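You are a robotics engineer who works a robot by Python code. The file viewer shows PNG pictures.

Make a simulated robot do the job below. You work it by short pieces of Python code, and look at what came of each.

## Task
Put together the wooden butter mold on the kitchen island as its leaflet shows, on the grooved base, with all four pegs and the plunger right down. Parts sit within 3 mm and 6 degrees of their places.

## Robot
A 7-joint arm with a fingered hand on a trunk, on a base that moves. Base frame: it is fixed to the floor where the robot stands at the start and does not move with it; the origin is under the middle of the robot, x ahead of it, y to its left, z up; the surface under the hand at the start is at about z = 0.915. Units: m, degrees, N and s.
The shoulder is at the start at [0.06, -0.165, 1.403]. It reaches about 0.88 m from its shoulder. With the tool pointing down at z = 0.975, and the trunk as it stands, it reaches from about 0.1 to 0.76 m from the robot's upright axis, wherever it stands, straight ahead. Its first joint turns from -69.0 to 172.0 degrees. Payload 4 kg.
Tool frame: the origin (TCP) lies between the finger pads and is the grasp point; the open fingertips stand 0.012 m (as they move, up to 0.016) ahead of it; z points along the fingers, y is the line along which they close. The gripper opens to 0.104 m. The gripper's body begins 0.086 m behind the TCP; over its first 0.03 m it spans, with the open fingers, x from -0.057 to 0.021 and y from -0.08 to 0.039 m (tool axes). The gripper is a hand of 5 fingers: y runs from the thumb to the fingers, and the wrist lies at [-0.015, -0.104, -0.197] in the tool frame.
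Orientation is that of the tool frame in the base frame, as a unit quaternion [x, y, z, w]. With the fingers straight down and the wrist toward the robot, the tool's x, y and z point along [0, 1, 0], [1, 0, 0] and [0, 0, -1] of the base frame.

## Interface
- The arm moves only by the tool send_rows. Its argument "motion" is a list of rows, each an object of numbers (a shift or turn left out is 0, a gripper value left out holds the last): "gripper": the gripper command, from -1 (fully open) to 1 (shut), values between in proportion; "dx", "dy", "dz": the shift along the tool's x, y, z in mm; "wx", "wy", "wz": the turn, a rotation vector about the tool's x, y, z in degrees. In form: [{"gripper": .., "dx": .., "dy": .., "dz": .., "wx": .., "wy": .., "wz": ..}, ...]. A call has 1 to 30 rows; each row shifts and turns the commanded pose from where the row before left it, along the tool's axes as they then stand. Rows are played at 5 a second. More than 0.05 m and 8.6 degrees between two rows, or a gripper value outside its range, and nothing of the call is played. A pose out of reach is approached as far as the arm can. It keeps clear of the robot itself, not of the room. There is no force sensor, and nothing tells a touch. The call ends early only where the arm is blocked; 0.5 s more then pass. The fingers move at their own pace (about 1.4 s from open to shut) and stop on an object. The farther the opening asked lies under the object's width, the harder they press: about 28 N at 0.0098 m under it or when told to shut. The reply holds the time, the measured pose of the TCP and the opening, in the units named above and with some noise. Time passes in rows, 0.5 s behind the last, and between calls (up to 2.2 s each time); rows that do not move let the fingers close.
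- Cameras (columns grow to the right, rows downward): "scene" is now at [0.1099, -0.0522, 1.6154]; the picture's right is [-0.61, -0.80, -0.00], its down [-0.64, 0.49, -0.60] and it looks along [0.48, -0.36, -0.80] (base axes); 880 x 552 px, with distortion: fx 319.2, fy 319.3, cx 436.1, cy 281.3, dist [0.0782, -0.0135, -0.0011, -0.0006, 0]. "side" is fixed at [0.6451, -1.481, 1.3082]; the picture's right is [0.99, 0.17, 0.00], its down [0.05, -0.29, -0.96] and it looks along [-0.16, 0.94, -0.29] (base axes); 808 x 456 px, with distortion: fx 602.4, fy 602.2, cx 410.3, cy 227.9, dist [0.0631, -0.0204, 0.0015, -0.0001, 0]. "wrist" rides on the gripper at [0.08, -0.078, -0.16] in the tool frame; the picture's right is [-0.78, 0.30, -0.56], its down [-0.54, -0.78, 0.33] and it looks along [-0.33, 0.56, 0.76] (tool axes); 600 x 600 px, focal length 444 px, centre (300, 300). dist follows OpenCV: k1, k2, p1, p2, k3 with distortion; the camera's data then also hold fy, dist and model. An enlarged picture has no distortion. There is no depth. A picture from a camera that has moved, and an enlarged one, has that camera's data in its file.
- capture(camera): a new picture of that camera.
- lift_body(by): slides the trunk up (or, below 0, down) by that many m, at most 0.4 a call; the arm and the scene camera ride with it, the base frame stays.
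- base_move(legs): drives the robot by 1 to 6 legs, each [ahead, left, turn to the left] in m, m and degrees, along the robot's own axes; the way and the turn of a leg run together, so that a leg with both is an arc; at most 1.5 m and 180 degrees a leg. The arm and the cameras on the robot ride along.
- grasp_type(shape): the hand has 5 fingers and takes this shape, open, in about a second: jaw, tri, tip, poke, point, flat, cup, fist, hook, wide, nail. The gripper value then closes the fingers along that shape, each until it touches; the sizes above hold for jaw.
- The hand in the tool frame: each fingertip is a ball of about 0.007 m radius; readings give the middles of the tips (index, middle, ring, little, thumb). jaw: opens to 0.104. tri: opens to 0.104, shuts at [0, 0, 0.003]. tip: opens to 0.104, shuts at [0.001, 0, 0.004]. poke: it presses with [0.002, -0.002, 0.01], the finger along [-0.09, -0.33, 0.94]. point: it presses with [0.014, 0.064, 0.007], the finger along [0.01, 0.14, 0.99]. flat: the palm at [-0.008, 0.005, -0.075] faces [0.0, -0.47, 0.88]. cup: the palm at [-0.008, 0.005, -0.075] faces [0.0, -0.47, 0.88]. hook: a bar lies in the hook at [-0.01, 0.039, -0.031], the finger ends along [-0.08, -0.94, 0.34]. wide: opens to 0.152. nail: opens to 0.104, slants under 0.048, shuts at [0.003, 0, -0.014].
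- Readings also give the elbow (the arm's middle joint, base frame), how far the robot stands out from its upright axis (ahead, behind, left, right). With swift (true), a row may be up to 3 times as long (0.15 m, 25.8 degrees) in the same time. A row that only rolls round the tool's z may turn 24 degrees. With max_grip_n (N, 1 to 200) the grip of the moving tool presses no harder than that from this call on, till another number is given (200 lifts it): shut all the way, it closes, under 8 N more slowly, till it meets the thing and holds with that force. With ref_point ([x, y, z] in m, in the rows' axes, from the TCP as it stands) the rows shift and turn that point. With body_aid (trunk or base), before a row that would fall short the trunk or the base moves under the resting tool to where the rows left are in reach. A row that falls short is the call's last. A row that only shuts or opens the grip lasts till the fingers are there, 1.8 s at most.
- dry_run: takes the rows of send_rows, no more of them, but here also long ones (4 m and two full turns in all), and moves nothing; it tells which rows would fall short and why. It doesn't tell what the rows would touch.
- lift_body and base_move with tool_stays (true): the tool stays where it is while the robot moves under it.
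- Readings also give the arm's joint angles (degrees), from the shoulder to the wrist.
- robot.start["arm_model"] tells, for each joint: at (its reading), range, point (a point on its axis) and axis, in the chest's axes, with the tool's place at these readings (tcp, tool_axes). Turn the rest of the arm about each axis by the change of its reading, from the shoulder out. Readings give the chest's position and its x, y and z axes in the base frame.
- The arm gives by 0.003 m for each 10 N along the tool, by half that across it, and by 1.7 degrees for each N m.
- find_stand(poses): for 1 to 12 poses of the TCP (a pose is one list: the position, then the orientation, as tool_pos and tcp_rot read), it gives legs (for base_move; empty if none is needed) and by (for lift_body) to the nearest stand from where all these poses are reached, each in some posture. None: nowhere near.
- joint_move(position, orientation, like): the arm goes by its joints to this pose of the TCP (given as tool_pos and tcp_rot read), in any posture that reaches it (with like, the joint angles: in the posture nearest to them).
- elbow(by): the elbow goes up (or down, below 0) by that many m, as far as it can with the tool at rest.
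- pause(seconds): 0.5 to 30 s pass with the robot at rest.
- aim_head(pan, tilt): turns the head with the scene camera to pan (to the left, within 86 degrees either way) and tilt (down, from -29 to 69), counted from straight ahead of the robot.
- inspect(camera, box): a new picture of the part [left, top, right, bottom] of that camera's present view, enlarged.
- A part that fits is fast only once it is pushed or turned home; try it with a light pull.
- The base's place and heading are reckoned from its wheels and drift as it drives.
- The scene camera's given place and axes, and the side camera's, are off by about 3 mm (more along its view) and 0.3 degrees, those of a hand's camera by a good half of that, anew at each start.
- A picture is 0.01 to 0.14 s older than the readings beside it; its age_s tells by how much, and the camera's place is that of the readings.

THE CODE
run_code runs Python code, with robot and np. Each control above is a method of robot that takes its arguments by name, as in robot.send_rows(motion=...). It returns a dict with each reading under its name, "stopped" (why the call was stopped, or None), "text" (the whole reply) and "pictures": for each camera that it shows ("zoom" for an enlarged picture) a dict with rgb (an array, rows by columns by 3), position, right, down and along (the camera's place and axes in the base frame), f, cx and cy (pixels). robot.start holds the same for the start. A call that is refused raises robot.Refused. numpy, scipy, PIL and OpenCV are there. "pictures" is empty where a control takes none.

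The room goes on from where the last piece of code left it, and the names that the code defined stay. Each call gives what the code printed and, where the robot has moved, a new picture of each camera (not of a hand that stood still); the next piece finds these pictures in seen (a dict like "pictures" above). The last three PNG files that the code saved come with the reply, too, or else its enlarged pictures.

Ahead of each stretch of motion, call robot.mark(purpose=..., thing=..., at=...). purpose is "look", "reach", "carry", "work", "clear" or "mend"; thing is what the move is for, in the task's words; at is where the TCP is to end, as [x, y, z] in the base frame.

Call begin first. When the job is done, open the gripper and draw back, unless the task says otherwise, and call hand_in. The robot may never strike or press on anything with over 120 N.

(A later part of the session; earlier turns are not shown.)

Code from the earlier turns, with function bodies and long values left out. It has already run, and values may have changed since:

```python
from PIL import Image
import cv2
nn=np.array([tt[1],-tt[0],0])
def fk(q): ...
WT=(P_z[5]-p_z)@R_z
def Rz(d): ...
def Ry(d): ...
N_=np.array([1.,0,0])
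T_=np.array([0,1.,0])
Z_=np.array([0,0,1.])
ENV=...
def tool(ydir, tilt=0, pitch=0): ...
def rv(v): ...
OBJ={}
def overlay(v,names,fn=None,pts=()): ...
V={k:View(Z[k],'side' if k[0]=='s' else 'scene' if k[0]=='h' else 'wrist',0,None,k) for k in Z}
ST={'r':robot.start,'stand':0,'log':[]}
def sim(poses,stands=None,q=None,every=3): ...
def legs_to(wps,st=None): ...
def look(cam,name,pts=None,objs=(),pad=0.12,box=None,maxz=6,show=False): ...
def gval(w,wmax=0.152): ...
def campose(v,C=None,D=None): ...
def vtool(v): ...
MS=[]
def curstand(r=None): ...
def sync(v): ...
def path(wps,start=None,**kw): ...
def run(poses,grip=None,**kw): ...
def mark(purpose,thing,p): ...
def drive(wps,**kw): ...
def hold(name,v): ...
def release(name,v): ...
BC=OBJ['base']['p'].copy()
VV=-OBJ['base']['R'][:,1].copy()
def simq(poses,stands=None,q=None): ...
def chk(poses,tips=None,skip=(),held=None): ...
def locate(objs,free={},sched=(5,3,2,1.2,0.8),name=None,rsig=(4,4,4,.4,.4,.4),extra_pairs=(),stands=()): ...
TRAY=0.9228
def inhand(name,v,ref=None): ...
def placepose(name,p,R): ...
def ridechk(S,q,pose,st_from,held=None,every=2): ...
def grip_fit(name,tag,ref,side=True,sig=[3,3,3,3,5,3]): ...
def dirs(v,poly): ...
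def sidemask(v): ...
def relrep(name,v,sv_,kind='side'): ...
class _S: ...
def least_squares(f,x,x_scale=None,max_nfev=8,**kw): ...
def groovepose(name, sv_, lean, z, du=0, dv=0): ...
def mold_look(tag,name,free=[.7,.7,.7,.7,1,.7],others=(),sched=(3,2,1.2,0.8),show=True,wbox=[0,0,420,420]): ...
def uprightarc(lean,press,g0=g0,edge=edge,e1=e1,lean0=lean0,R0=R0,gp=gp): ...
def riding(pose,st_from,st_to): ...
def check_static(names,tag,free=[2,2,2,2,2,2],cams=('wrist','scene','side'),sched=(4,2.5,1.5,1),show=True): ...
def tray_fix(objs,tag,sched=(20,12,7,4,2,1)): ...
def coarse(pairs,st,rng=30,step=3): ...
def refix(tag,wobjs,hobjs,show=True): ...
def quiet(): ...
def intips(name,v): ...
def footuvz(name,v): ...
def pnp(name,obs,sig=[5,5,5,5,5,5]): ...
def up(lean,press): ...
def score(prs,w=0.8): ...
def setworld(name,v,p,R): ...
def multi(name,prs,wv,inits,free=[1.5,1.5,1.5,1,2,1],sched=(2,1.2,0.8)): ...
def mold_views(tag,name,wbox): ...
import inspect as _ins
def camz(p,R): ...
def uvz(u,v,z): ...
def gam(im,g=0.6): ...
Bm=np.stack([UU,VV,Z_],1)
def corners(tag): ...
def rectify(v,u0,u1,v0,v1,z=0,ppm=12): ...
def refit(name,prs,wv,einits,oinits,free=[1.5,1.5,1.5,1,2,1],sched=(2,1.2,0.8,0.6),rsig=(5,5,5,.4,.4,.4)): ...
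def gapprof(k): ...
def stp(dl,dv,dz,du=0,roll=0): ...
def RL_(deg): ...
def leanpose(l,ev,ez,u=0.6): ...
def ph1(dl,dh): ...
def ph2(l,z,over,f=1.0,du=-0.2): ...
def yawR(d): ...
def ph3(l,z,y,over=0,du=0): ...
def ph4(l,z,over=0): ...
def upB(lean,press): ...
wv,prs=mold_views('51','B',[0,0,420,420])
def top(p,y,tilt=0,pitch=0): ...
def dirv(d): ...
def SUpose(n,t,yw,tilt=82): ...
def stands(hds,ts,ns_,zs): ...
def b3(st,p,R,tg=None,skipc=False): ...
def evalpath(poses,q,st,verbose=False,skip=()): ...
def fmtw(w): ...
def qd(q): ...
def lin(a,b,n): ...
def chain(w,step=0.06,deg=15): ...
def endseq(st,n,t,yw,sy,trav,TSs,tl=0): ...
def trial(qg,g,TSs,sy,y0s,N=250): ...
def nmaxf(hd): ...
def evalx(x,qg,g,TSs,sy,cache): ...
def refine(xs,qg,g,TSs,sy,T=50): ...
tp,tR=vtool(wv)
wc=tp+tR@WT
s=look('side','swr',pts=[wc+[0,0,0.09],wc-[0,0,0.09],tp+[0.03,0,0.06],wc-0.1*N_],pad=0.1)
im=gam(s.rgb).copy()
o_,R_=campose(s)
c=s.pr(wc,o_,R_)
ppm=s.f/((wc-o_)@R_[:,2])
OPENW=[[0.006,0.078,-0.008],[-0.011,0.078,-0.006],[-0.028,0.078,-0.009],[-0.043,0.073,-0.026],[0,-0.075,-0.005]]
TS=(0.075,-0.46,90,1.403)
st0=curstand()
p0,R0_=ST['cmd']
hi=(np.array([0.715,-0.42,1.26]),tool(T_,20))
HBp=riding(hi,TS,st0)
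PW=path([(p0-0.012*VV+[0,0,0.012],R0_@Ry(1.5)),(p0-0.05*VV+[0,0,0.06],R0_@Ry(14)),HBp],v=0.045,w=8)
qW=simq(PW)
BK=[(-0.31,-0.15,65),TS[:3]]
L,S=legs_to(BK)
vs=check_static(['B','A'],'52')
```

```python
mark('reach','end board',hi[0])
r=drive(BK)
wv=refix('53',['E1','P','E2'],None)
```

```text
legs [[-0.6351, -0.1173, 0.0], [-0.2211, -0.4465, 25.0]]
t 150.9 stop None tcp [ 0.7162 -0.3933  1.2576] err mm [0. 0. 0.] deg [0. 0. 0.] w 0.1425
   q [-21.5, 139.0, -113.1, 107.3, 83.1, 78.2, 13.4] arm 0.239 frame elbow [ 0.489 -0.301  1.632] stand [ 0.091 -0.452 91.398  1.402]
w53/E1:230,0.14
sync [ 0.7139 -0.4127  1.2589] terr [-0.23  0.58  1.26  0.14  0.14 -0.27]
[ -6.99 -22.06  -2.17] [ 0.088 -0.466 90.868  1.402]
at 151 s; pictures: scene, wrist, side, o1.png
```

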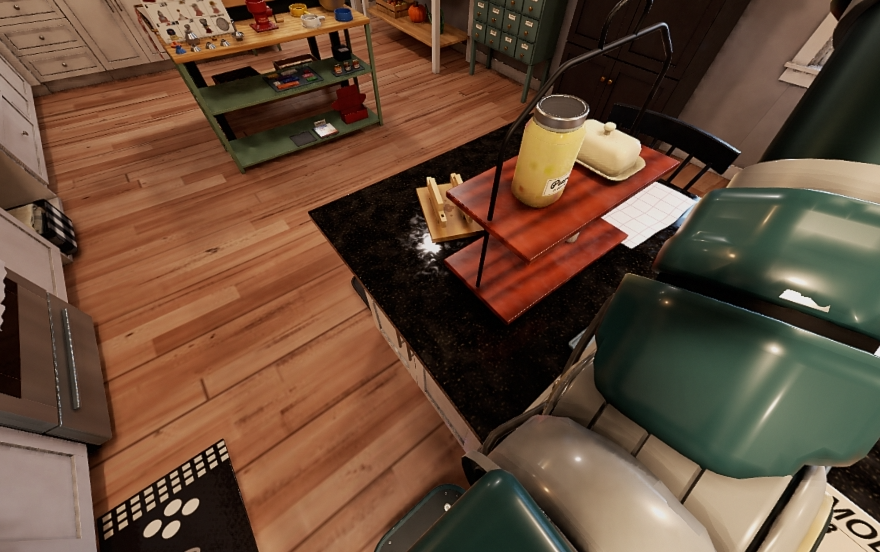

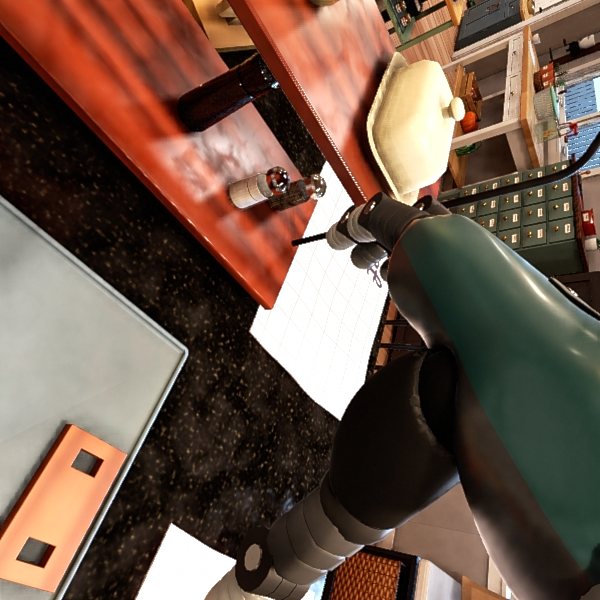

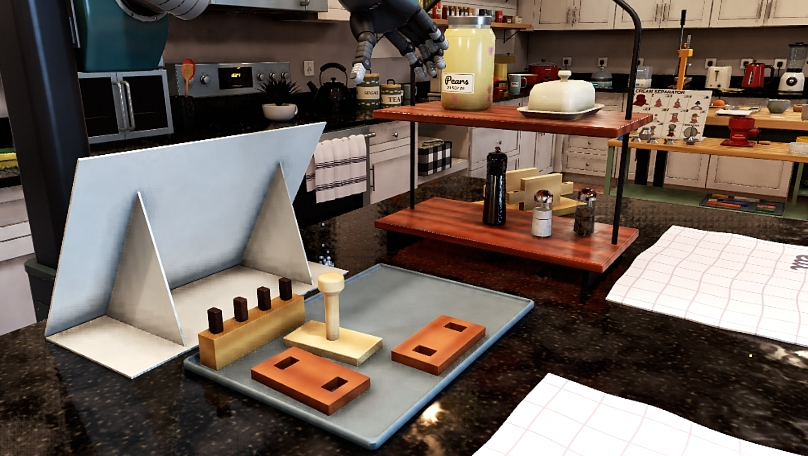

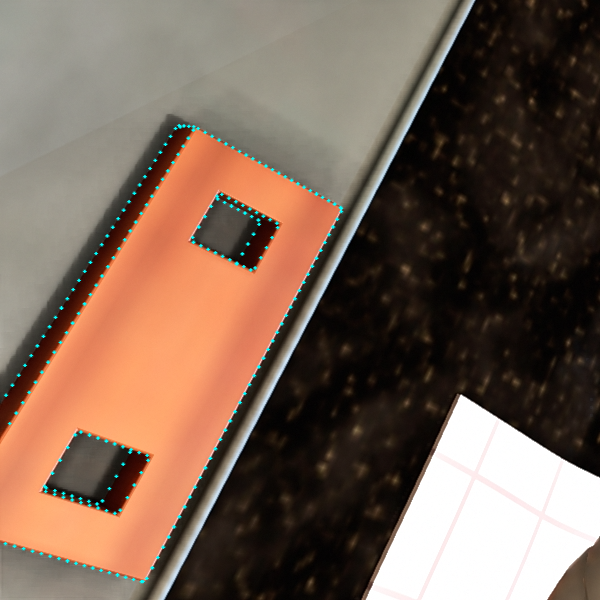

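```python
seenw={}
for l in ST['log']:
    seenw.setdefault(round(l['gripper_width'],3),(l['time_s'],l.get('shape'),(np.array(l['fingertips'])*1e3).round(1).tolist()))
for k in sorted(seenw): print(k,seenw[k])
print(OBJ['E1'],TRAY)
```

```text
0.094 (27.4, 'wide', [[5.5, 52.3, 3.7], [-11.3, 64.0, 2.4], [-26.7, 45.7, 0.0], [-42.6, 48.0, -14.0], [-0.2, -56.9, 1.6]])
0.104 (5.3, 'jaw', [[5.8, 57.9, 2.9], [-11.4, 59.1, 3.8], [-28.1, 58.8, -0.4], [-43.2, 57.4, -18.4], [0.4, -58.8, 1.9]])
0.105 (46.2, 'wide', [[6.1, 59.3, 2.8], [-11.6, 61.5, 3.2], [-26.1, 60.6, -1.0], [-42.0, 59.1, -19.7], [0.2, -62.3, 1.2]])
0.109 (54.7, 'wide', [[7.3, 68.8, -3.6], [-10.6, 57.7, 2.0], [-26.9, 61.8, -2.0], [-43.0, 58.9, -21.0], [0.0, -60.7, -0.3]])
0.113 (136.0, 'wide', [[7.2, 70.0, -4.4], [-11.4, 58.9, 2.2], [-27.6, 61.7, 0.3], [-43.4, 59.7, -21.0], [0.6, -59.2, 1.1]])
0.114 (42.9, 'wide', [[7.4, 67.0, -1.1], [-11.0, 60.1, 2.0], [-27.1, 59.0, -0.3], [-43.6, 56.0, -18.3], [0.2, -64.2, -1.6]])
0.115 (116.6, 'wide', [[5.2, 72.1, -5.0], [-11.2, 57.6, 1.5], [-27.9, 63.7, -0.7], [-43.4, 61.0, -22.0], [-1.8, -58.3, 0.4]])
0.116 (40.2, 'wide', [[7.2, 68.1, -3.3], [-11.7, 59.2, 1.3], [-26.1, 61.1, 0.0], [-42.7, 58.3, -20.2], [-0.9, -61.9, -0.8]])
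0.117 (57.2, 'wide', [[6.4, 67.9, -2.7], [-11.5, 60.6, 1.7], [-26.9, 61.8, -2.0], [-43.0, 58.9, -21.0], [0.3, -61.7, -0.9]])
0.118 (78.8, 'wide', [[6.4, 66.7, -2.0], [-12.2, 62.7, 0.8], [-26.9, 61.8, -2.0], [-43.0, 58.9, -21.0], [0.2, -64.3, -0.6]])
0.119 (25.9, 'wide', [[6.7, 66.9, -2.3], [-11.3, 67.2, -0.2], [-27.5, 62.1, -0.9], [-43.2, 58.9, -20.3], [-0.3, -62.4, -0.3]])
0.121 (96.5, 'wide', [[6.4, 69.3, -4.2], [-11.1, 60.1, -0.2], [-28.6, 64.1, -1.6], [-43.4, 61.0, -22.0], [0.1, -60.8, -1.2]])
0.133 (38.3, 'wide', [[5.7, 73.7, -6.8], [-11.2, 73.4, -5.5], [-27.1, 75.6, -9.6], [-43.1, 69.8, -29.4], [-1.9, -74.0, -7.7]])
0.134 (22.7, 'wide', [[6.0, 73.0, -6.9], [-11.1, 73.6, -5.9], [-27.1, 75.1, -8.7], [-42.0, 68.7, -27.9], [-0.7, -73.8, -6.7]])
0.135 (93.7, 'wide', [[6.6, 73.9, -7.3], [-11.5, 73.9, -5.5], [-26.8, 75.1, -10.3], [-43.7, 71.4, -30.4], [-0.9, -75.6, -7.3]])
0.136 (36.8, 'wide', [[6.6, 74.6, -6.8], [-10.9, 74.9, -5.7], [-27.9, 75.7, -10.2], [-42.9, 68.8, -29.3], [0.4, -75.6, -7.3]])
0.14 (30.5, 'wide', [[7.5, 76.8, -8.7], [-10.3, 77.0, -7.8], [-26.3, 76.7, -11.0], [-44.0, 71.4, -30.9], [0.2, -78.4, -8.9]])
0.141 (140.4, 'wide', [[6.7, 77.1, -8.8], [-10.4, 77.3, -8.0], [-28.7, 77.1, -11.8], [-44.4, 72.8, -31.8], [0.1, -78.2, -9.2]])
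0.142 (143.0, 'wide', [[5.7, 78.0, -9.8], [-10.6, 79.1, -8.9], [-27.5, 79.0, -13.4], [-45.0, 75.1, -34.2], [-0.5, -80.1, -10.3]])
0.151 (18.1, 'wide', [[5.8, 81.6, -13.9], [-10.9, 81.9, -12.3], [-28.3, 81.7, -15.3], [-45.4, 74.2, -32.2], [1.2, -83.2, -15.1]])
{'kind': 'end', 'p': array([ 0.8241, -0.4719,  0.9297]), 'R': array([[-0.0019, -0.    ,  1.    ],
       [ 1.    , -0.    ,  0.0019],
       [ 0.    ,  1.    ,  0.    ]])} 0.9228
at 151 s; pictures: none, as the robot has not moved
```

```python
T128=np.array([[6.3,70.8,-5.0],[-11.2,71,-3.6],[-27.2,71.5,-6.5],[-43,66,-25],[-0.7,-71,-4.8]])/1e3
T141=np.array([[6.7,77,-8.8],[-10.4,77.3,-8],[-28,77,-11.8],[-44.4,72.8,-31.8],[0,-78.2,-9.2]])/1e3
def endgrasp(name,ydir,alpha=6,din=7.0,hz=2.4):
    o=OBJ[name]; ax=o['R'][:,0]*np.sign(o['R'][:,0]@ydir); ax[2]=0; ax/=np.linalg.norm(ax); R=tool(ax,alpha); out=np.cross(ax,-Z_)
    p=o['p']+out*(0.035-din/1e3-(R@T128[0])@out); p[2]=TRAY+hz/1e3
    return p,R
g=endgrasp('E1',T_); print(g[0],((g[0]+T128@g[1].T-[0,0,TRAY])*1e3).round(1))
pre=(g[0]+[0,0,0.035],g[1])
P=path([(g[0]+[-0.015,0.01,0.15],tool(T_,9)),pre],v=0.045,w=8); chk(P+[g],tips=T141); q=sim(P+[g],every=3)
mark('reach','end board',g[0])
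r=run(P,gval(0.141))
vs=locate(['E1','P']); wv=vs[0]; sync(wv); overlay(wv,['E1'],'o1.png')
```

```text
[ 0.8029 -0.4719  0.9252] [[ 796.  -401.2    6.7]
 [ 813.5 -400.9    7.2]
 [ 829.1 -400.4   11.7]
 [ 842.9 -405.9   31.8]
 [ 803.2 -542.9    7.2]]
Traceback (most recent call last):
  File "code116", line 10, in <module>
    P=path([(g[0]+[-0.015,0.01,0.15],tool(T_,9)),pre],v=0.045,w=8); chk(P+[g],tips=T141); q=sim(P+[g],every=3)
                                                                    ~~~^^^^^^^^^^^^^^^^^
  File "code38", line 14, in chk
    P,r=handpts(tips); out=[]
        ~~~~~~~^^^^^^
  File "code38", line 10, in handpts
    for a,b,rr in handcaps(tips or ST['r']['fingertips']):
                           ^^^^^^^^^^^^^^^^^^^^^^^^^^^^^
ValueError: The truth value of an array with more than one element is ambiguous. Use a.any() or a.all()
at 151 s; pictures: none, as the robot has not moved
```

```python
chk(P+[g],tips=T141.tolist()); q=sim(P+[g],every=3)
assert evalpath(P+[g],np.radians(ST['r']['joint angles']),curstand())[1]['arm']>0.03
mark('reach','end board',g[0])
r=run(P,gval(0.141))
vs=locate(['E1','P']); wv=vs[0]; sync(wv); overlay(wv,['E1'],'o1.png')
```

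```text
0:shelfU187 1:leaflet181 2:P156 3:P123 4:P93 5:P72 6:P63 7:E142 8:E127 9:tray3
0 [ 0.723 -0.419  1.243] [ -21  136 -113  104   83   78   15] e0.000 arm 0.245 leaflet hand 0.193 leaflet [ 0.5  -0.33  1.62]
3 [ 0.772 -0.452  1.134] [ -17  114 -113   82   83   77   22] e0.000 arm 0.225 leaflet hand 0.162 leaflet [ 0.57 -0.37  1.52]
6 [ 0.799 -0.469  1.008] [ -15   92 -116   58   87   77   30] e0.000 arm 0.150 leaflet hand 0.168 leaflet [ 0.59 -0.41  1.4 ]
9 [ 0.803 -0.472  0.925] [ -17   76 -117   39   93   75   36] e0.000 arm 0.078 leaflet hand 0.196 leaflet [ 0.58 -0.44  1.31]
t 153.7 stop None tcp [ 0.805  -0.4723  0.9608] err mm [ 2.1 -0.3  0.6] deg [ 0.18  0.   -0.14] w 0.1411
   q [-15.1, 83.0, -117.9, 47.3, 91.1, 76.7, 33.0] arm 0.109 leaflet elbow [ 0.588 -0.424  1.347] stand [ 0.088 -0.466 90.868  1.401]
w218_0/E1:211,0.12 w218_1/P:28,0.12
sync [ 0.8051 -0.4718  0.9585] terr [-1.14  1.35 -1.46  0.11  0.39 -0.21]
at 154 s; pictures: scene, wrist, side, o1.png
```

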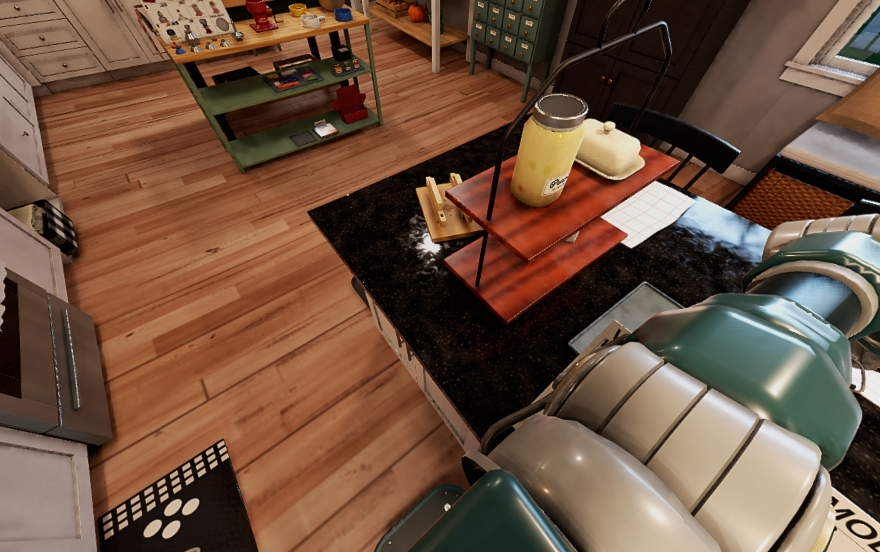

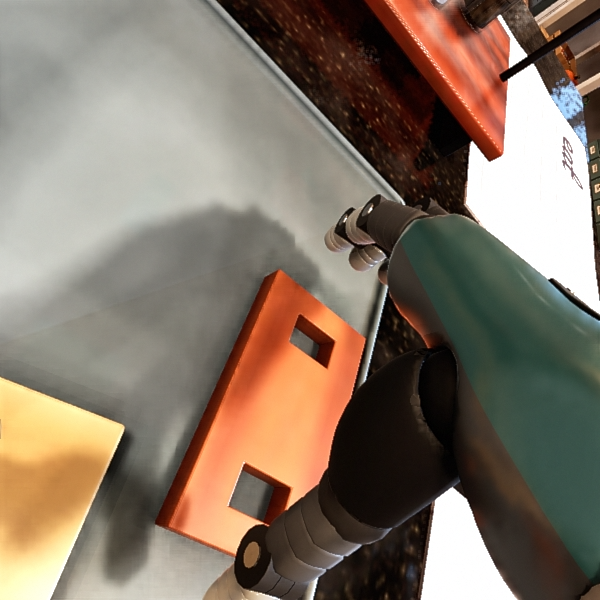

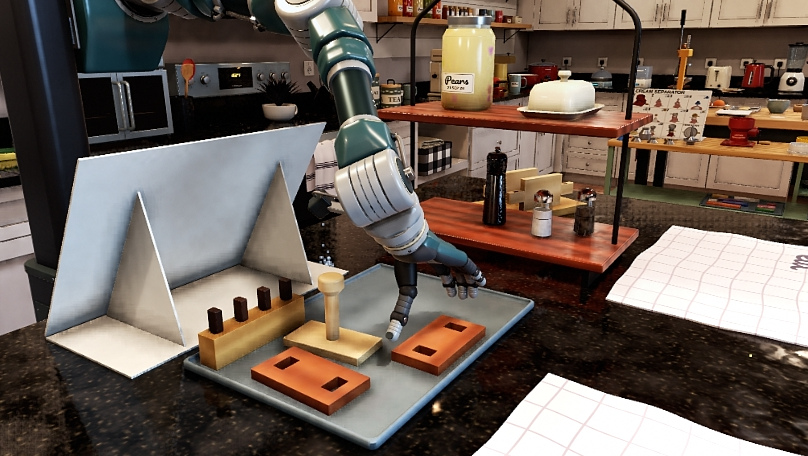

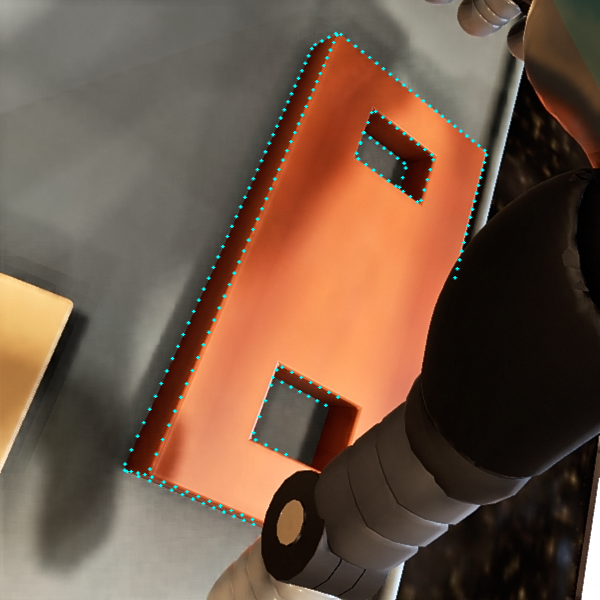

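```python
g=endgrasp('E1',T_,hz=2.6); P=path([g],v=0.015,w=4)
r=run(P,list(np.linspace(gval(0.141),gval(0.136),len(P))))
vs=locate(['E1','P'],sched=(3,2,1.2,0.8)); wv=vs[0]; print('true-cmd',((vtool(wv)[0]-ST['cmd'][0])*1e3).round(1)); print(intips('E1',wv).round(1))
s=look('side','s54',objs=['E1'],pad=0.4); tp,tR=vtool(wv); overlay(s,['E1'],'s54.png',pts=[tp+tR@np.array(t_) for t_ in ST['r']['fingertips']])
print(((tp+np.array(ST['r']['fingertips'])@tR.T-[0,0,TRAY])*1e3).round(1))
```

```text
t 155.0 stop None tcp [ 0.8033 -0.4719  0.9219] err mm [ 0.4  0.1 -3.5] deg [-0.17  0.1   0.05] w 0.1373
   q [-16.3, 77.5, -117.1, 41.0, 92.7, 75.0, 34.1] arm 0.083 leaflet elbow [ 0.581 -0.434  1.317] stand [ 0.088 -0.466 90.868  1.401]
w220_0/E1:146,0.14 w220_1/P:23,0.05
true-cmd [ 0.2 -1.1 -0. ]
[[ 545.6 -938.2 -817.3]
 [ 399.5 -936.6 -822.5]]
[[ 796.4 -400.9   10.2]
 [ 813.1 -399.    10.8]
 [ 830.  -397.1   15.3]
 [ 842.8 -400.8   37.8]
 [ 801.6 -547.     9.6]]
at 155 s; pictures: scene, wrist, side, s54.png
```

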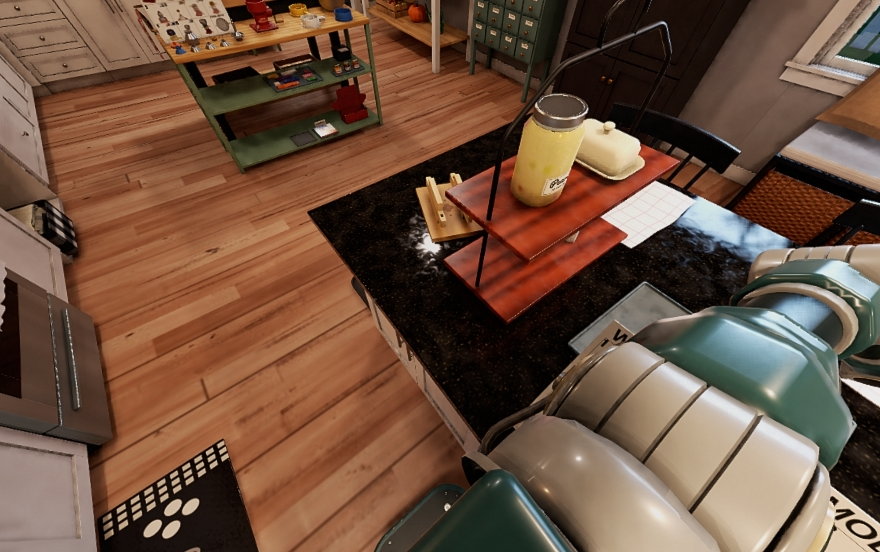

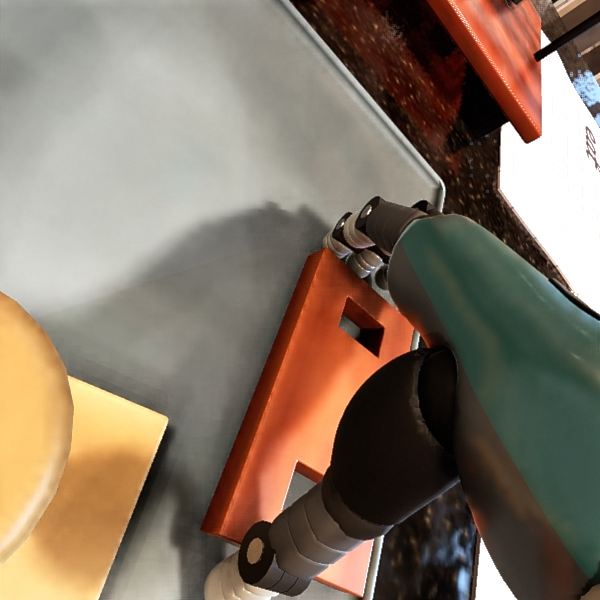

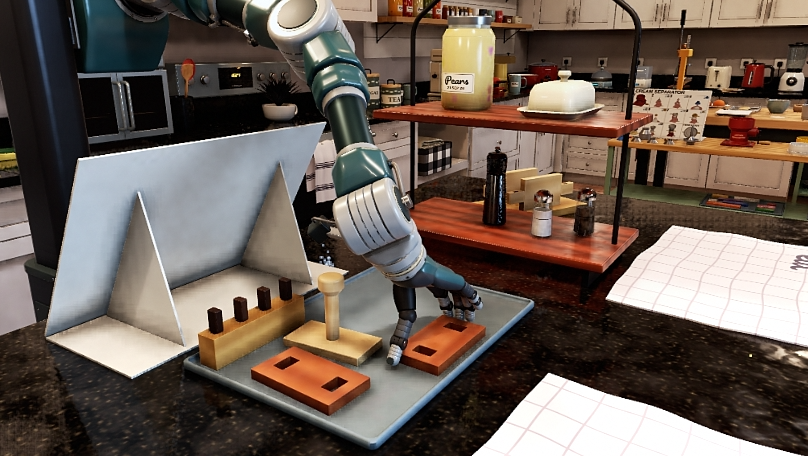

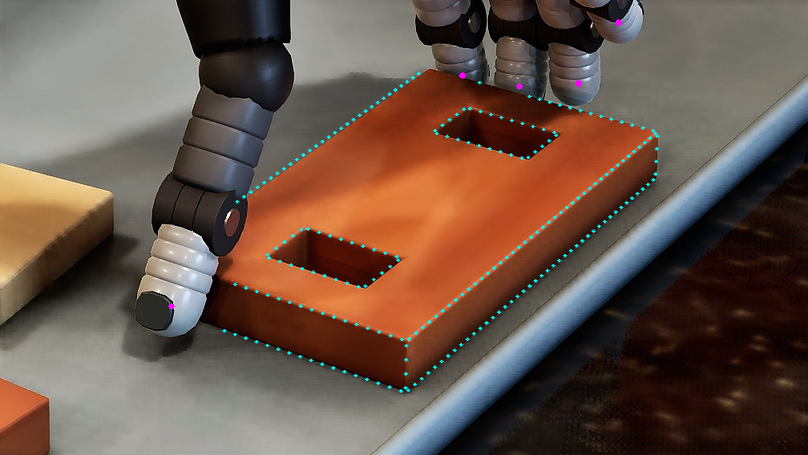

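```python
sync(wv); p,R=ST['cmd']; p1=p+[0,0.0018,-0.0006]
r=run([(p1,R),(p1,R),(p1,R)],[gval(0.130),gval(0.122),gval(0.098)],max_grip_n=22)
vs=locate(['E1','P'],free={'E1':[2,2,0,0,0,2]},sched=(3,2,1.2,0.8)); wv=vs[0]
hold('E1',wv); ref=OBJ['E1']['R'].copy(); inhand('E1',wv,ref); print((np.array(ST['r']['fingertips'])*1e3).round(1).tolist())
s=look('side','s55',objs=['E1'],pad=0.4); tp,tR=vtool(wv); overlay(s,['E1'],'s55.png',pts=[tp+tR@np.array(t_) for t_ in ST['r']['fingertips']]); overlay(wv,['E1'],'o1.png')
```

```text
sync [ 0.8031 -0.473   0.9254] terr [-1.6   0.29  2.03  0.11  0.34 -0.28]
t 156.1 stop None tcp [ 0.8014 -0.4714  0.9274] err mm [-1.6 -0.2  2.6] deg [-0.17  0.09  0.07] w 0.1334
   q [-15.8, 77.8, -117.1, 41.3, 92.0, 74.6, 34.1] arm 0.084 leaflet elbow [ 0.581 -0.432  1.318] stand [ 0.088 -0.466 90.868  1.401]
w223_0/E1:136,0.12 w223_1/P:23,0.05
E1 p [-21.8   2.6  -1.2] rel rot [0. 0. 0.] tips in part [[69.5, 2.5, -28.9], [69.9, 3.1, -11.7], [-69.5, 0.8, -22.7]]
[[6.0, 72.3, -7.3], [-11.2, 72.6, -6.1], [-29.0, 70.9, -7.6], [-43.7, 68.2, -26.2], [1.4, -66.7, -3.7]]
at 156 s; pictures: scene, wrist, side, s55.png, o1.png
```

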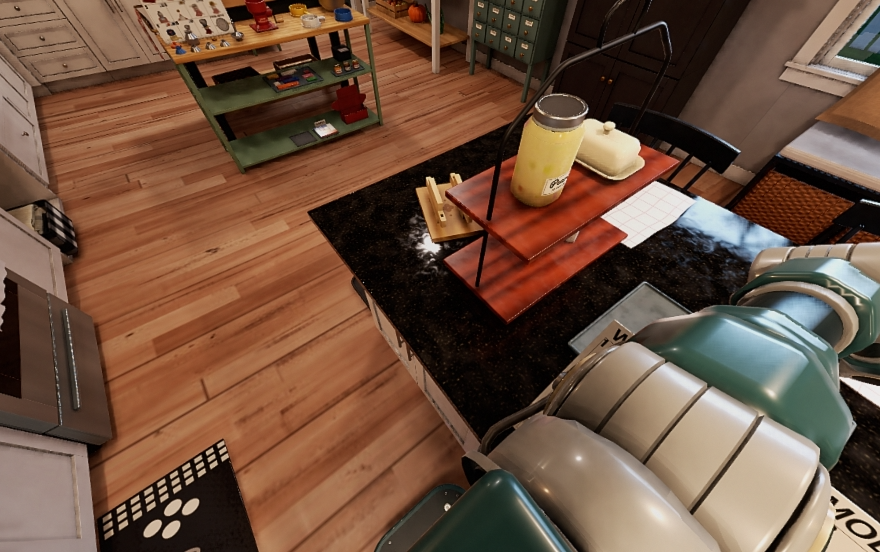

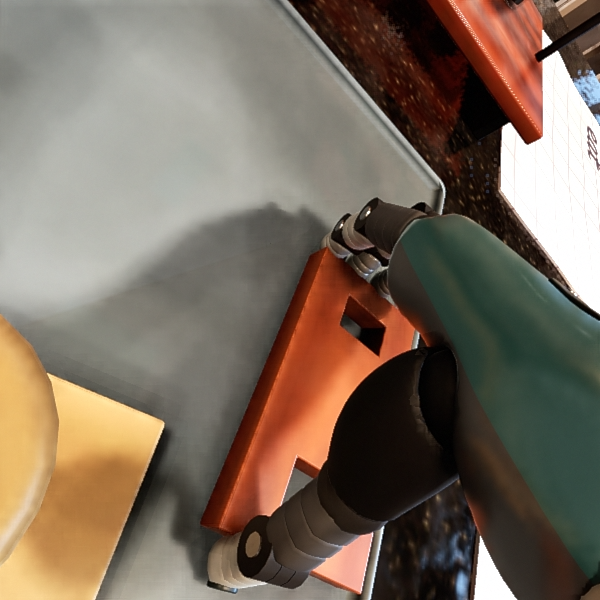

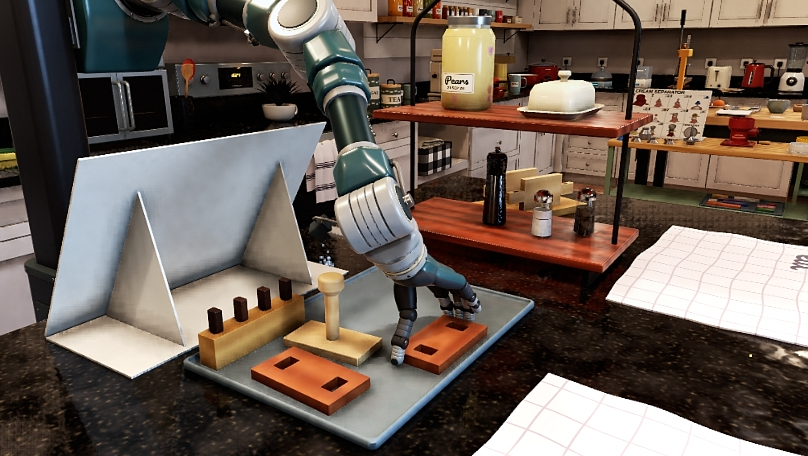

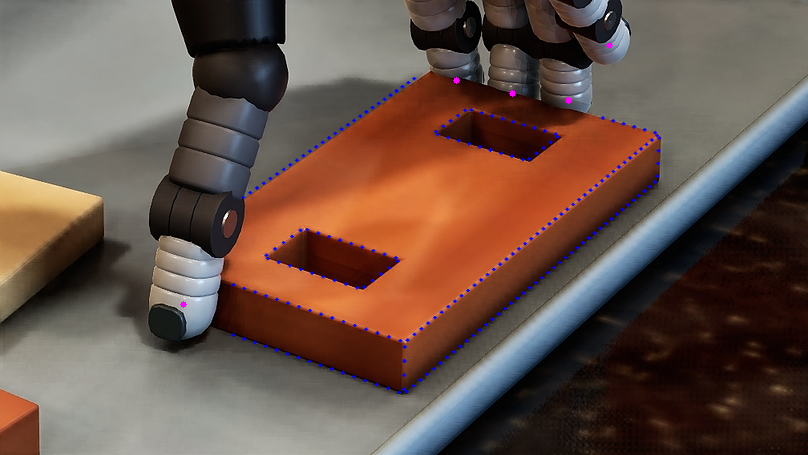

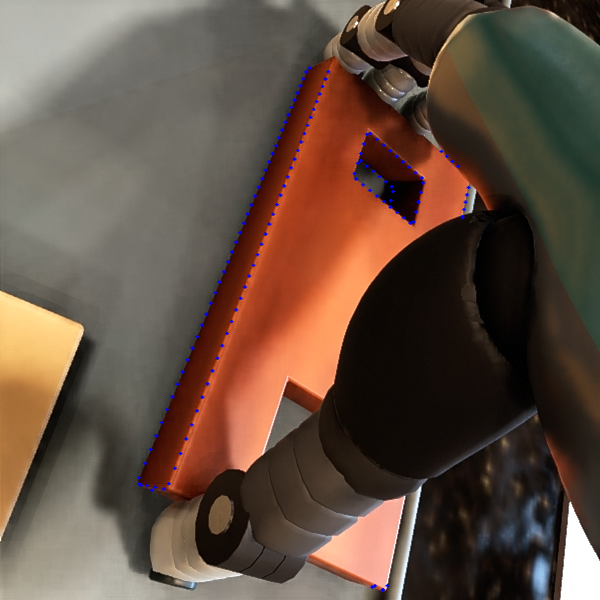

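```python
sync(wv); p,R=ST['cmd']
mark('carry','end board',p+[0,0,0.025])
r=run(path([(p+[-0.001,0,0.025],R)],v=0.008))
wv=grip_fit('E1','56',ref); print((np.array(ST['r']['fingertips'])*1e3).round(1).tolist())
overlay(V['s56'],['E1'],'s56.png'); overlay(wv,['E1'],'o1.png')
```

```text
sync [ 0.803  -0.4716  0.9263] terr [ 0.03  0.09  0.93 -0.12  0.36 -0.21]
t 157.4 stop None tcp [ 0.8029 -0.471   0.9512] err mm [ 0.9  0.6 -0.1] deg [ 0.36 -0.19 -0.12] w 0.1333
   q [-15.2, 82.7, -116.4, 47.8, 90.5, 75.3, 31.8] arm 0.108 leaflet elbow [ 0.588 -0.424  1.345] stand [ 0.088 -0.466 90.868  1.401]
w56/E1:139,0.18 s56/E1:214,0.16
E1 p [-21.5   2.4  -1.5] rel rot [ 0.22 -0.14  0.32] tips in part [[69.5, 2.5, -29.0], [70.0, 3.0, -11.8], [-69.5, 0.4, -22.0]]
[[6.0, 72.3, -7.3], [-11.2, 72.6, -6.1], [-29.0, 70.9, -7.6], [-43.7, 68.2, -26.2], [1.4, -66.7, -3.7]]
at 157 s; pictures: scene, wrist, side, s56.png, o1.png
```

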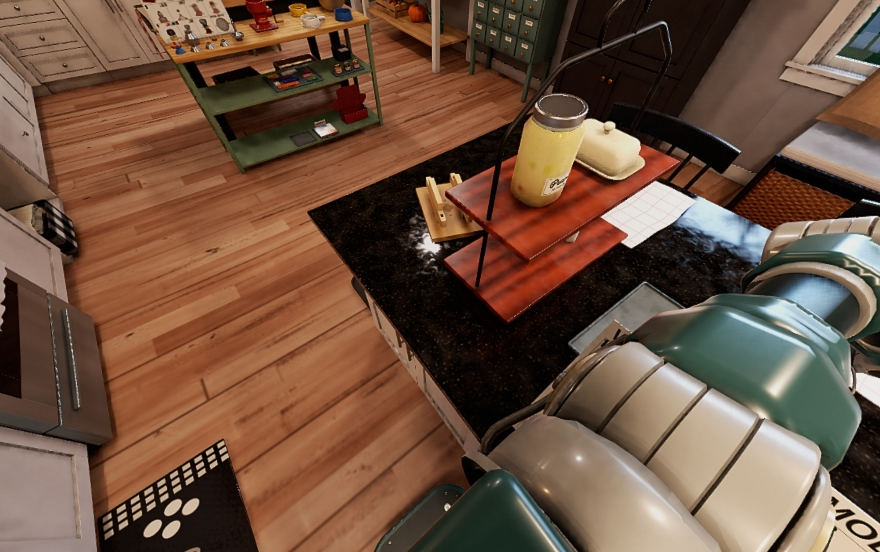

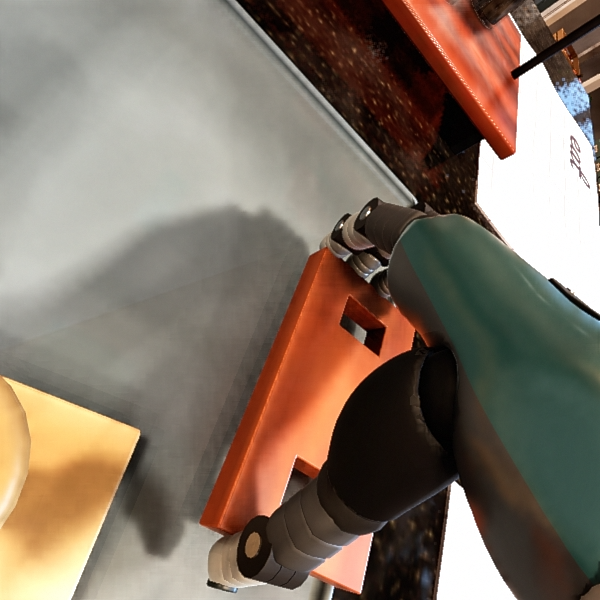

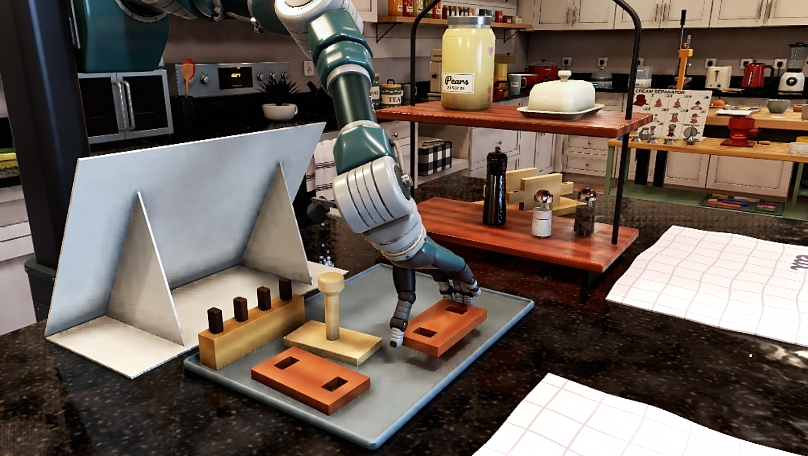

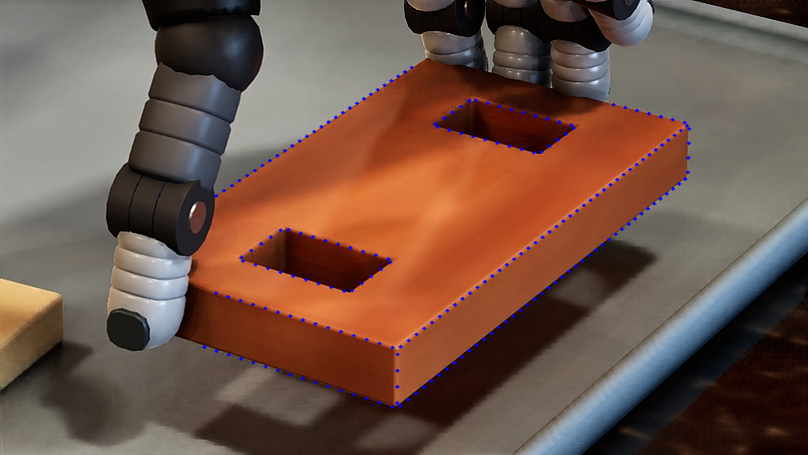

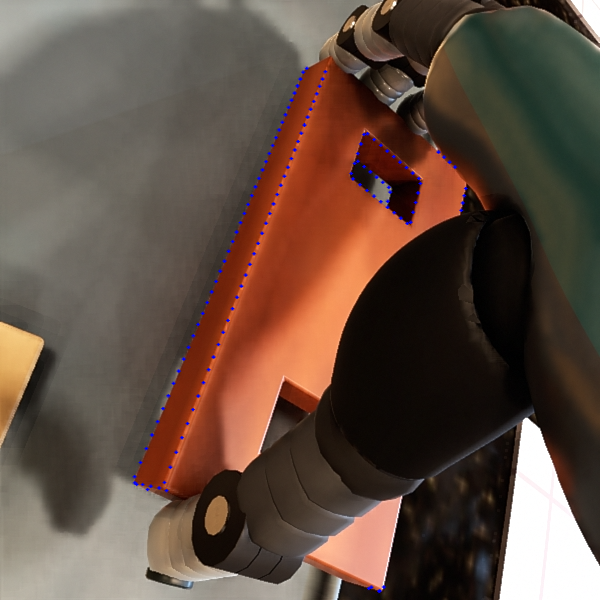

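```python
sync(wv); st0=curstand(); q0=np.radians(ST['r']['joint angles']); p0,R0_=ST['cmd']
trav=(np.array([0.70,-0.44,1.27]),tool(dirv(50),-20))
PT=path([(p0+[-0.015,0.005,0.12],R0_@Rz(5)),trav],v=0.04,w=7); qT=sim(PT,every=4); chk(PT,held='E1')
MS=(-0.03,0.553,47,st0[3]); WY=[(-0.33,-0.15,65),MS[:3]]; L,S=legs_to(WY); start=ridechk(S,qT,trav,st0,held='E1'); print(L,start[0])
def endstand(name,n,t,yw,z=0.915,lean=0):
    # the held end board upright on its lower long edge; the hand points along yw
    o=OBJ[name]; up=np.sign(o['R'][0,2]); fw=np.sign(o['R'][2,1]); d=dirv(yw)
    Y=fw*d; Zc=up*Z_; R=np.stack([np.cross(Y,Zc),Y,Zc],1); Rl=rv(np.radians(lean)*np.cross(Z_,d))
    return placepose(name,np.array([n,t,z])+Rl@np.array([0,0,0.035]),Rl@R)
su=endstand('E1',0.457,0.39,96.5); print(su[0],su[1].round(3))
PS=path([(su[0]+[-0.01,-0.03,0.13],su[1]@Ry(-14)),(su[0]+[0,0,0.02],su[1]),su],start=start,v=0.04,w=7.5); qS=sim(PS,MS,qT,every=3); chk(PS,held='E1')
```

```text
sync [ 0.8022 -0.4712  0.9497] terr [-0.53 -0.04 -0.55 -0.01  0.06 -0.04]
Traceback (most recent call last):
  File "code121", line 4, in <module>
    PT=path([(p0+[-0.015,0.005,0.12],R0_@Rz(5)),trav],v=0.04,w=7); qT=sim(PT,every=4); chk(PT,held='E1')
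                                                                      ~~~^^^^^^^^^^^^
  File "code20", line 49, in sim
    st=stands[i] if isinstance(stands,list) else (stands or curstand()); q,e=track(q,st,p,R); a=armclear(q,st);h=handclear(p,R,('counter',))
                                                                             ~~~~~^^^^^^^^^^
  File "code20", line 40, in track
    pp,RR,pts,axs,_=fk(q); e=np.r_[pc-pp,0.25*Rot.from_matrix(Rcl@RR.T).as_rotvec()]
                    ~~^^^
  File "code8", line 19, in fk
    pts.append(R@PT[i]+p);axs.append(R@AX[i])
               ~^~~~~~
ValueError: setting an array element with a sequence. The requested array has an inhomogeneous shape after 2 dimensions. The detected shape was (2, 3) + inhomogeneous part.
at 157 s; pictures: none, as the robot has not moved
```

```python
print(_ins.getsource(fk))
import linecache,types
src=''.join(linecache.getlines('code8')); print(src[:1200])
def usednames(co):
    s=set(co.co_names)
    for c in co.co_consts:
        if isinstance(c,types.CodeType): s|=usednames(c)
    return s
u=set()
for k,f in list(globals().items()):
    if isinstance(f,types.FunctionType) and f.__code__.co_filename.startswith('code'): u|=usednames(f.__code__)
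for f in ENV.values(): u|=usednames(f.__code__)
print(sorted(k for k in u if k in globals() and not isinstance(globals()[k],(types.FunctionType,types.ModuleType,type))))
```

```text
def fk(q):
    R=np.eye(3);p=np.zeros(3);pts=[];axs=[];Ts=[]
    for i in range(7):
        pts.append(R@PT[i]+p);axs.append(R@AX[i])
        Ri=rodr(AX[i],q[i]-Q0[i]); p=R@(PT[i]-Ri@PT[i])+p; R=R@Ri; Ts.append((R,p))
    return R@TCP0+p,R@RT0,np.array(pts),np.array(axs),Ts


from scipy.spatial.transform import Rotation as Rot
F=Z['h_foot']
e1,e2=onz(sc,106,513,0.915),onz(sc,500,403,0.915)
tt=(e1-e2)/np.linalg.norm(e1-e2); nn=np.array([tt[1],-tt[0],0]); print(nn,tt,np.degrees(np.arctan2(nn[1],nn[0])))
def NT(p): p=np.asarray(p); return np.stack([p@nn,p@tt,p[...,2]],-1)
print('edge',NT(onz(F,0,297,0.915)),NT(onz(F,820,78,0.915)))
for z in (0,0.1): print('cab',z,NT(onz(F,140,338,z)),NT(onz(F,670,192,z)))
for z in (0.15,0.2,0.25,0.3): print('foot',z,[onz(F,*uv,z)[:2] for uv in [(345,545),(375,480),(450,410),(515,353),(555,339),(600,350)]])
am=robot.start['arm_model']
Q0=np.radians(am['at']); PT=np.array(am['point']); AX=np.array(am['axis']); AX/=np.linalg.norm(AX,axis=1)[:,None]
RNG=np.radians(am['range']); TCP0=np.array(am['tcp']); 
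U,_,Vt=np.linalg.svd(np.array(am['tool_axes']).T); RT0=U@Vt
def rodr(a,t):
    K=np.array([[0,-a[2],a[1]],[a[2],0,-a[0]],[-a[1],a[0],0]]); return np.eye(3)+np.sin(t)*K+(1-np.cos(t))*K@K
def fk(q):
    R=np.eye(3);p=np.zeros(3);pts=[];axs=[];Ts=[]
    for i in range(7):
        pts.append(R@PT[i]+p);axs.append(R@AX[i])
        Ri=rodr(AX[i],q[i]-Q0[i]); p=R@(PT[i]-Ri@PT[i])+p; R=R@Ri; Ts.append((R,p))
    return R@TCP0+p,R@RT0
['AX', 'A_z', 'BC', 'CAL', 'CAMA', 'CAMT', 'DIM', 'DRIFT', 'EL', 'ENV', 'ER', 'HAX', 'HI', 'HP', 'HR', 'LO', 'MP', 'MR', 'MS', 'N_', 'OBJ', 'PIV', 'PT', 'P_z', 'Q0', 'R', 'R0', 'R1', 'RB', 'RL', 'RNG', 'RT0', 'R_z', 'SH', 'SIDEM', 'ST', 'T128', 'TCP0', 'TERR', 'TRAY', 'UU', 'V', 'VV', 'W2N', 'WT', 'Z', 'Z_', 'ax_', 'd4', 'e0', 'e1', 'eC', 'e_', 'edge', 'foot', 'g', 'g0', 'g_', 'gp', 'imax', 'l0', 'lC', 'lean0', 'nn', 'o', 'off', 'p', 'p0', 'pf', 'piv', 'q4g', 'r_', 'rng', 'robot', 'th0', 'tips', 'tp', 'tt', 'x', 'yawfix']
at 157 s; pictures: none, as the robot has not moved
```

```python
PT=np.array(robot.start['arm_model']['point']); tt=np.array([-nn[1],nn[0],0]); print(type(MS),len(MS))
Ptr=path([(p0+[-0.015,0.005,0.12],R0_@Rz(5)),trav],v=0.04,w=7); qT=sim(Ptr,every=4); chk(Ptr,held='E1')
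MST=(-0.03,0.553,47,st0[3]); WY=[(-0.33,-0.15,65),MST[:3]]; L,S=legs_to(WY); start=ridechk(S,qT,trav,st0,held='E1'); print(L,start[0])
def endstand(name,n,t,yw,z=0.915,lean=0):
    # the held end board upright on its lower long edge; the hand points along yw
    o=OBJ[name]; up_=np.sign(o['R'][0,2]); fw=np.sign(o['R'][2,1]); d=dirv(yw)
    Y=fw*d; Zc=up_*Z_; R=np.stack([np.cross(Y,Zc),Y,Zc],1); Rl=rv(np.radians(lean)*np.cross(Z_,d))
    return placepose(name,np.array([n,t,z])+Rl@np.array([0,0,0.035]),Rl@R)
su=endstand('E1',0.457,0.39,96.5); print(su[0],su[1].round(3))
Psu=path([(su[0]+[-0.01,-0.03,0.13],su[1]@Ry(-14)),(su[0]+[0,0,0.02],su[1]),su],start=start,v=0.04,w=7.5); qS=sim(Psu,MST,qT,every=3); chk(Psu,held='E1')
```

```text
<class 'list'> 58
0 [ 0.801 -0.471  0.967] [ -15   85 -116   50   90   76   32] e0.000 arm 0.118 leaflet hand 0.179 leaflet [ 0.59 -0.42  1.36]
4 [ 0.777 -0.463  1.113] [ -15  110 -116   77   85   78   33] e0.000 arm 0.214 leaflet hand 0.165 leaflet [ 0.58 -0.38  1.5 ]
8 [ 0.726 -0.448  1.23 ] [ -18  125 -120   90   81   86   59] e0.000 arm 0.250 leaflet hand 0.210 leaflet [ 0.54 -0.35  1.58]
11 [ 0.7  -0.44  1.27] [ -19  129 -122   95   80   91   72] e0.000 arm 0.253 frame hand 0.207 leaflet [ 0.52 -0.34  1.6 ]
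0:P39 1:P58 2:P57 3:P68 4:P93 5:P124 6:P153 7:P173 8:leaflet183 9:leaflet175 10:leaflet171 11:leaflet169
arm leaflet243 leaflet210 leaflet218 leaflet262 leaflet329 frame359 frame295 frame246 frame180 frame134
0:leaflet129 1:leaflet98 2:leaflet72 3:leaflet59 4:leaflet68 5:leaflet59 6:leaflet77 7:leaflet113 8:leaflet154 9:leaflet194 10:leaflet184 11:leaflet173 12:shelfU164 13:shelfU135 14:shelfU113 15:frame84 16:frame58 17:frame43 18:shelfU57 19:shelfU60
foot 0.309
[[0.2234, 0.4788, -25.87], [0.7537, 0.145, -18.0]] [0.4292 0.1475 1.27  ]
[0.4538 0.3933 0.9712] [[-0.027  0.993 -0.118]
 [ 0.097  0.12   0.988]
 [ 0.995  0.015 -0.099]]
0 [0.43  0.163 1.265] [ -19  129 -121   96   79   91   73] e0.000 arm 0.128 frame hand 0.093 shelfU [0.37 0.34 1.6 ]
3 [0.434 0.256 1.218] [ -18  126 -110  103   78   92   76] e0.000 arm 0.141 frame hand 0.094 shelfU [0.37 0.33 1.58]
6 [0.44  0.337 1.145] [-13 113 -99 102  78  91  78] e0.000 arm 0.088 shelfU hand 0.084 shelfU [0.38 0.28 1.51]
9 [0.45  0.384 1.047] [ -8  89 -93  85  78  93  85] e0.000 arm 0.093 counter hand 0.115 shelfU [0.38 0.25 1.38]
12 [0.454 0.393 0.971] [ -6  74 -91  66  78  95  92] e0.000 arm 0.001 counter hand 0.088 shelfL [0.36 0.26 1.29]
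0:shelfU62 1:shelfU77 2:shelfU93 3:shelfU88 4:shelfU94 5:shelfU98 6:shelfU84 7:shelfU82 8:B87 9:counter76 10:counter40 11:counter10 12:counter-3
at 157 s; pictures: none, as the robot has not moved
```

```python
MST=(-0.035,0.56,47,st0[3]); WY=[(-0.33,-0.15,65),(-0.19,0.33,55),MST[:3]]; L,S=legs_to(WY); start=ridechk(S,qT,trav,st0,held='E1',every=3); print(L)
mark('carry','end board',su[0])
r=run(Ptr)
wv=grip_fit('E1','57',ref,side=False)
assert abs(OBJ['E1']['p'][2]+0.0015)<0.002
r=drive(WY)
wv=refix('58',['A','B','base'],['base','A','B'])
```

```text
arm leaflet243 leaflet209 leaflet262 leaflet367 frame329 frame281 frame226 frame186 frame160 frame141
0:leaflet129 1:leaflet98 2:leaflet72 3:leaflet59 4:leaflet68 5:leaflet59 6:leaflet77 7:leaflet113 8:leaflet154 9:leaflet194 10:leaflet189 11:leaflet183 12:leaflet178 13:shelfU179 14:shelfU159 15:shelfU143 16:shelfU131 17:frame119 18:frame102 19:frame88 20:frame79 21:frame72 22:frame66 23:frame64 24:frame66 25:shelfU64 26:shelfU60 27:shelfU57 28:shelfU58 29:shelfU63
foot 0.304
[[0.2234, 0.4788, -25.87], [0.4863, 0.1189, -10.0], [0.2765, 0.0243, -8.0]]
t 160.3 stop None tcp [ 0.6985 -0.4376  1.2697] err mm [-1.5  2.4 -0.3] deg [-0.06  0.11 -0.01] w 0.1319
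   q [-19.1, 130.3, -122.3, 96.0, 79.6, 90.0, 71.8] arm 0.255 frame elbow [ 0.522 -0.343  1.601] stand [ 0.088 -0.466 90.868  1.401]
w57/E1:138,0.08
E1 p [-22.3   1.5  -1.2] rel rot [ 0.41 -1.78 -0.04] tips in part [[69.3, 2.7, -28.6], [68.4, 3.1, -12.3], [-69.8, 1.5, -22.7]]
legs [[0.2234, 0.4788, -25.87], [0.4863, 0.1189, -10.0], [0.2765, 0.0243, -8.0]]
t 168.5 stop None tcp [0.4303 0.148  1.2695] err mm [0. 0. 0.] deg [0. 0. 0.] w 0.1279
   q [-19.1, 130.3, -122.2, 96.1, 79.6, 89.9, 71.7] arm 0.129 frame elbow [0.371 0.34  1.601] stand [-0.029  0.549 47.468  1.402]
w58/A:124,0.34 w58/B:155,0.30 w58/base:139,0.07 h58/base:87,0.06 h58/A:109,0.29 h58/B:105,0.25
sync [0.4353 0.1495 1.2705] terr [ 1.44 -0.74  1.    0.01  0.1  -0.02]
[40.55 -8.3  -2.97] [-0.02   0.558 46.667  1.402]
at 168 s; pictures: scene, wrist, side, o1.png
```

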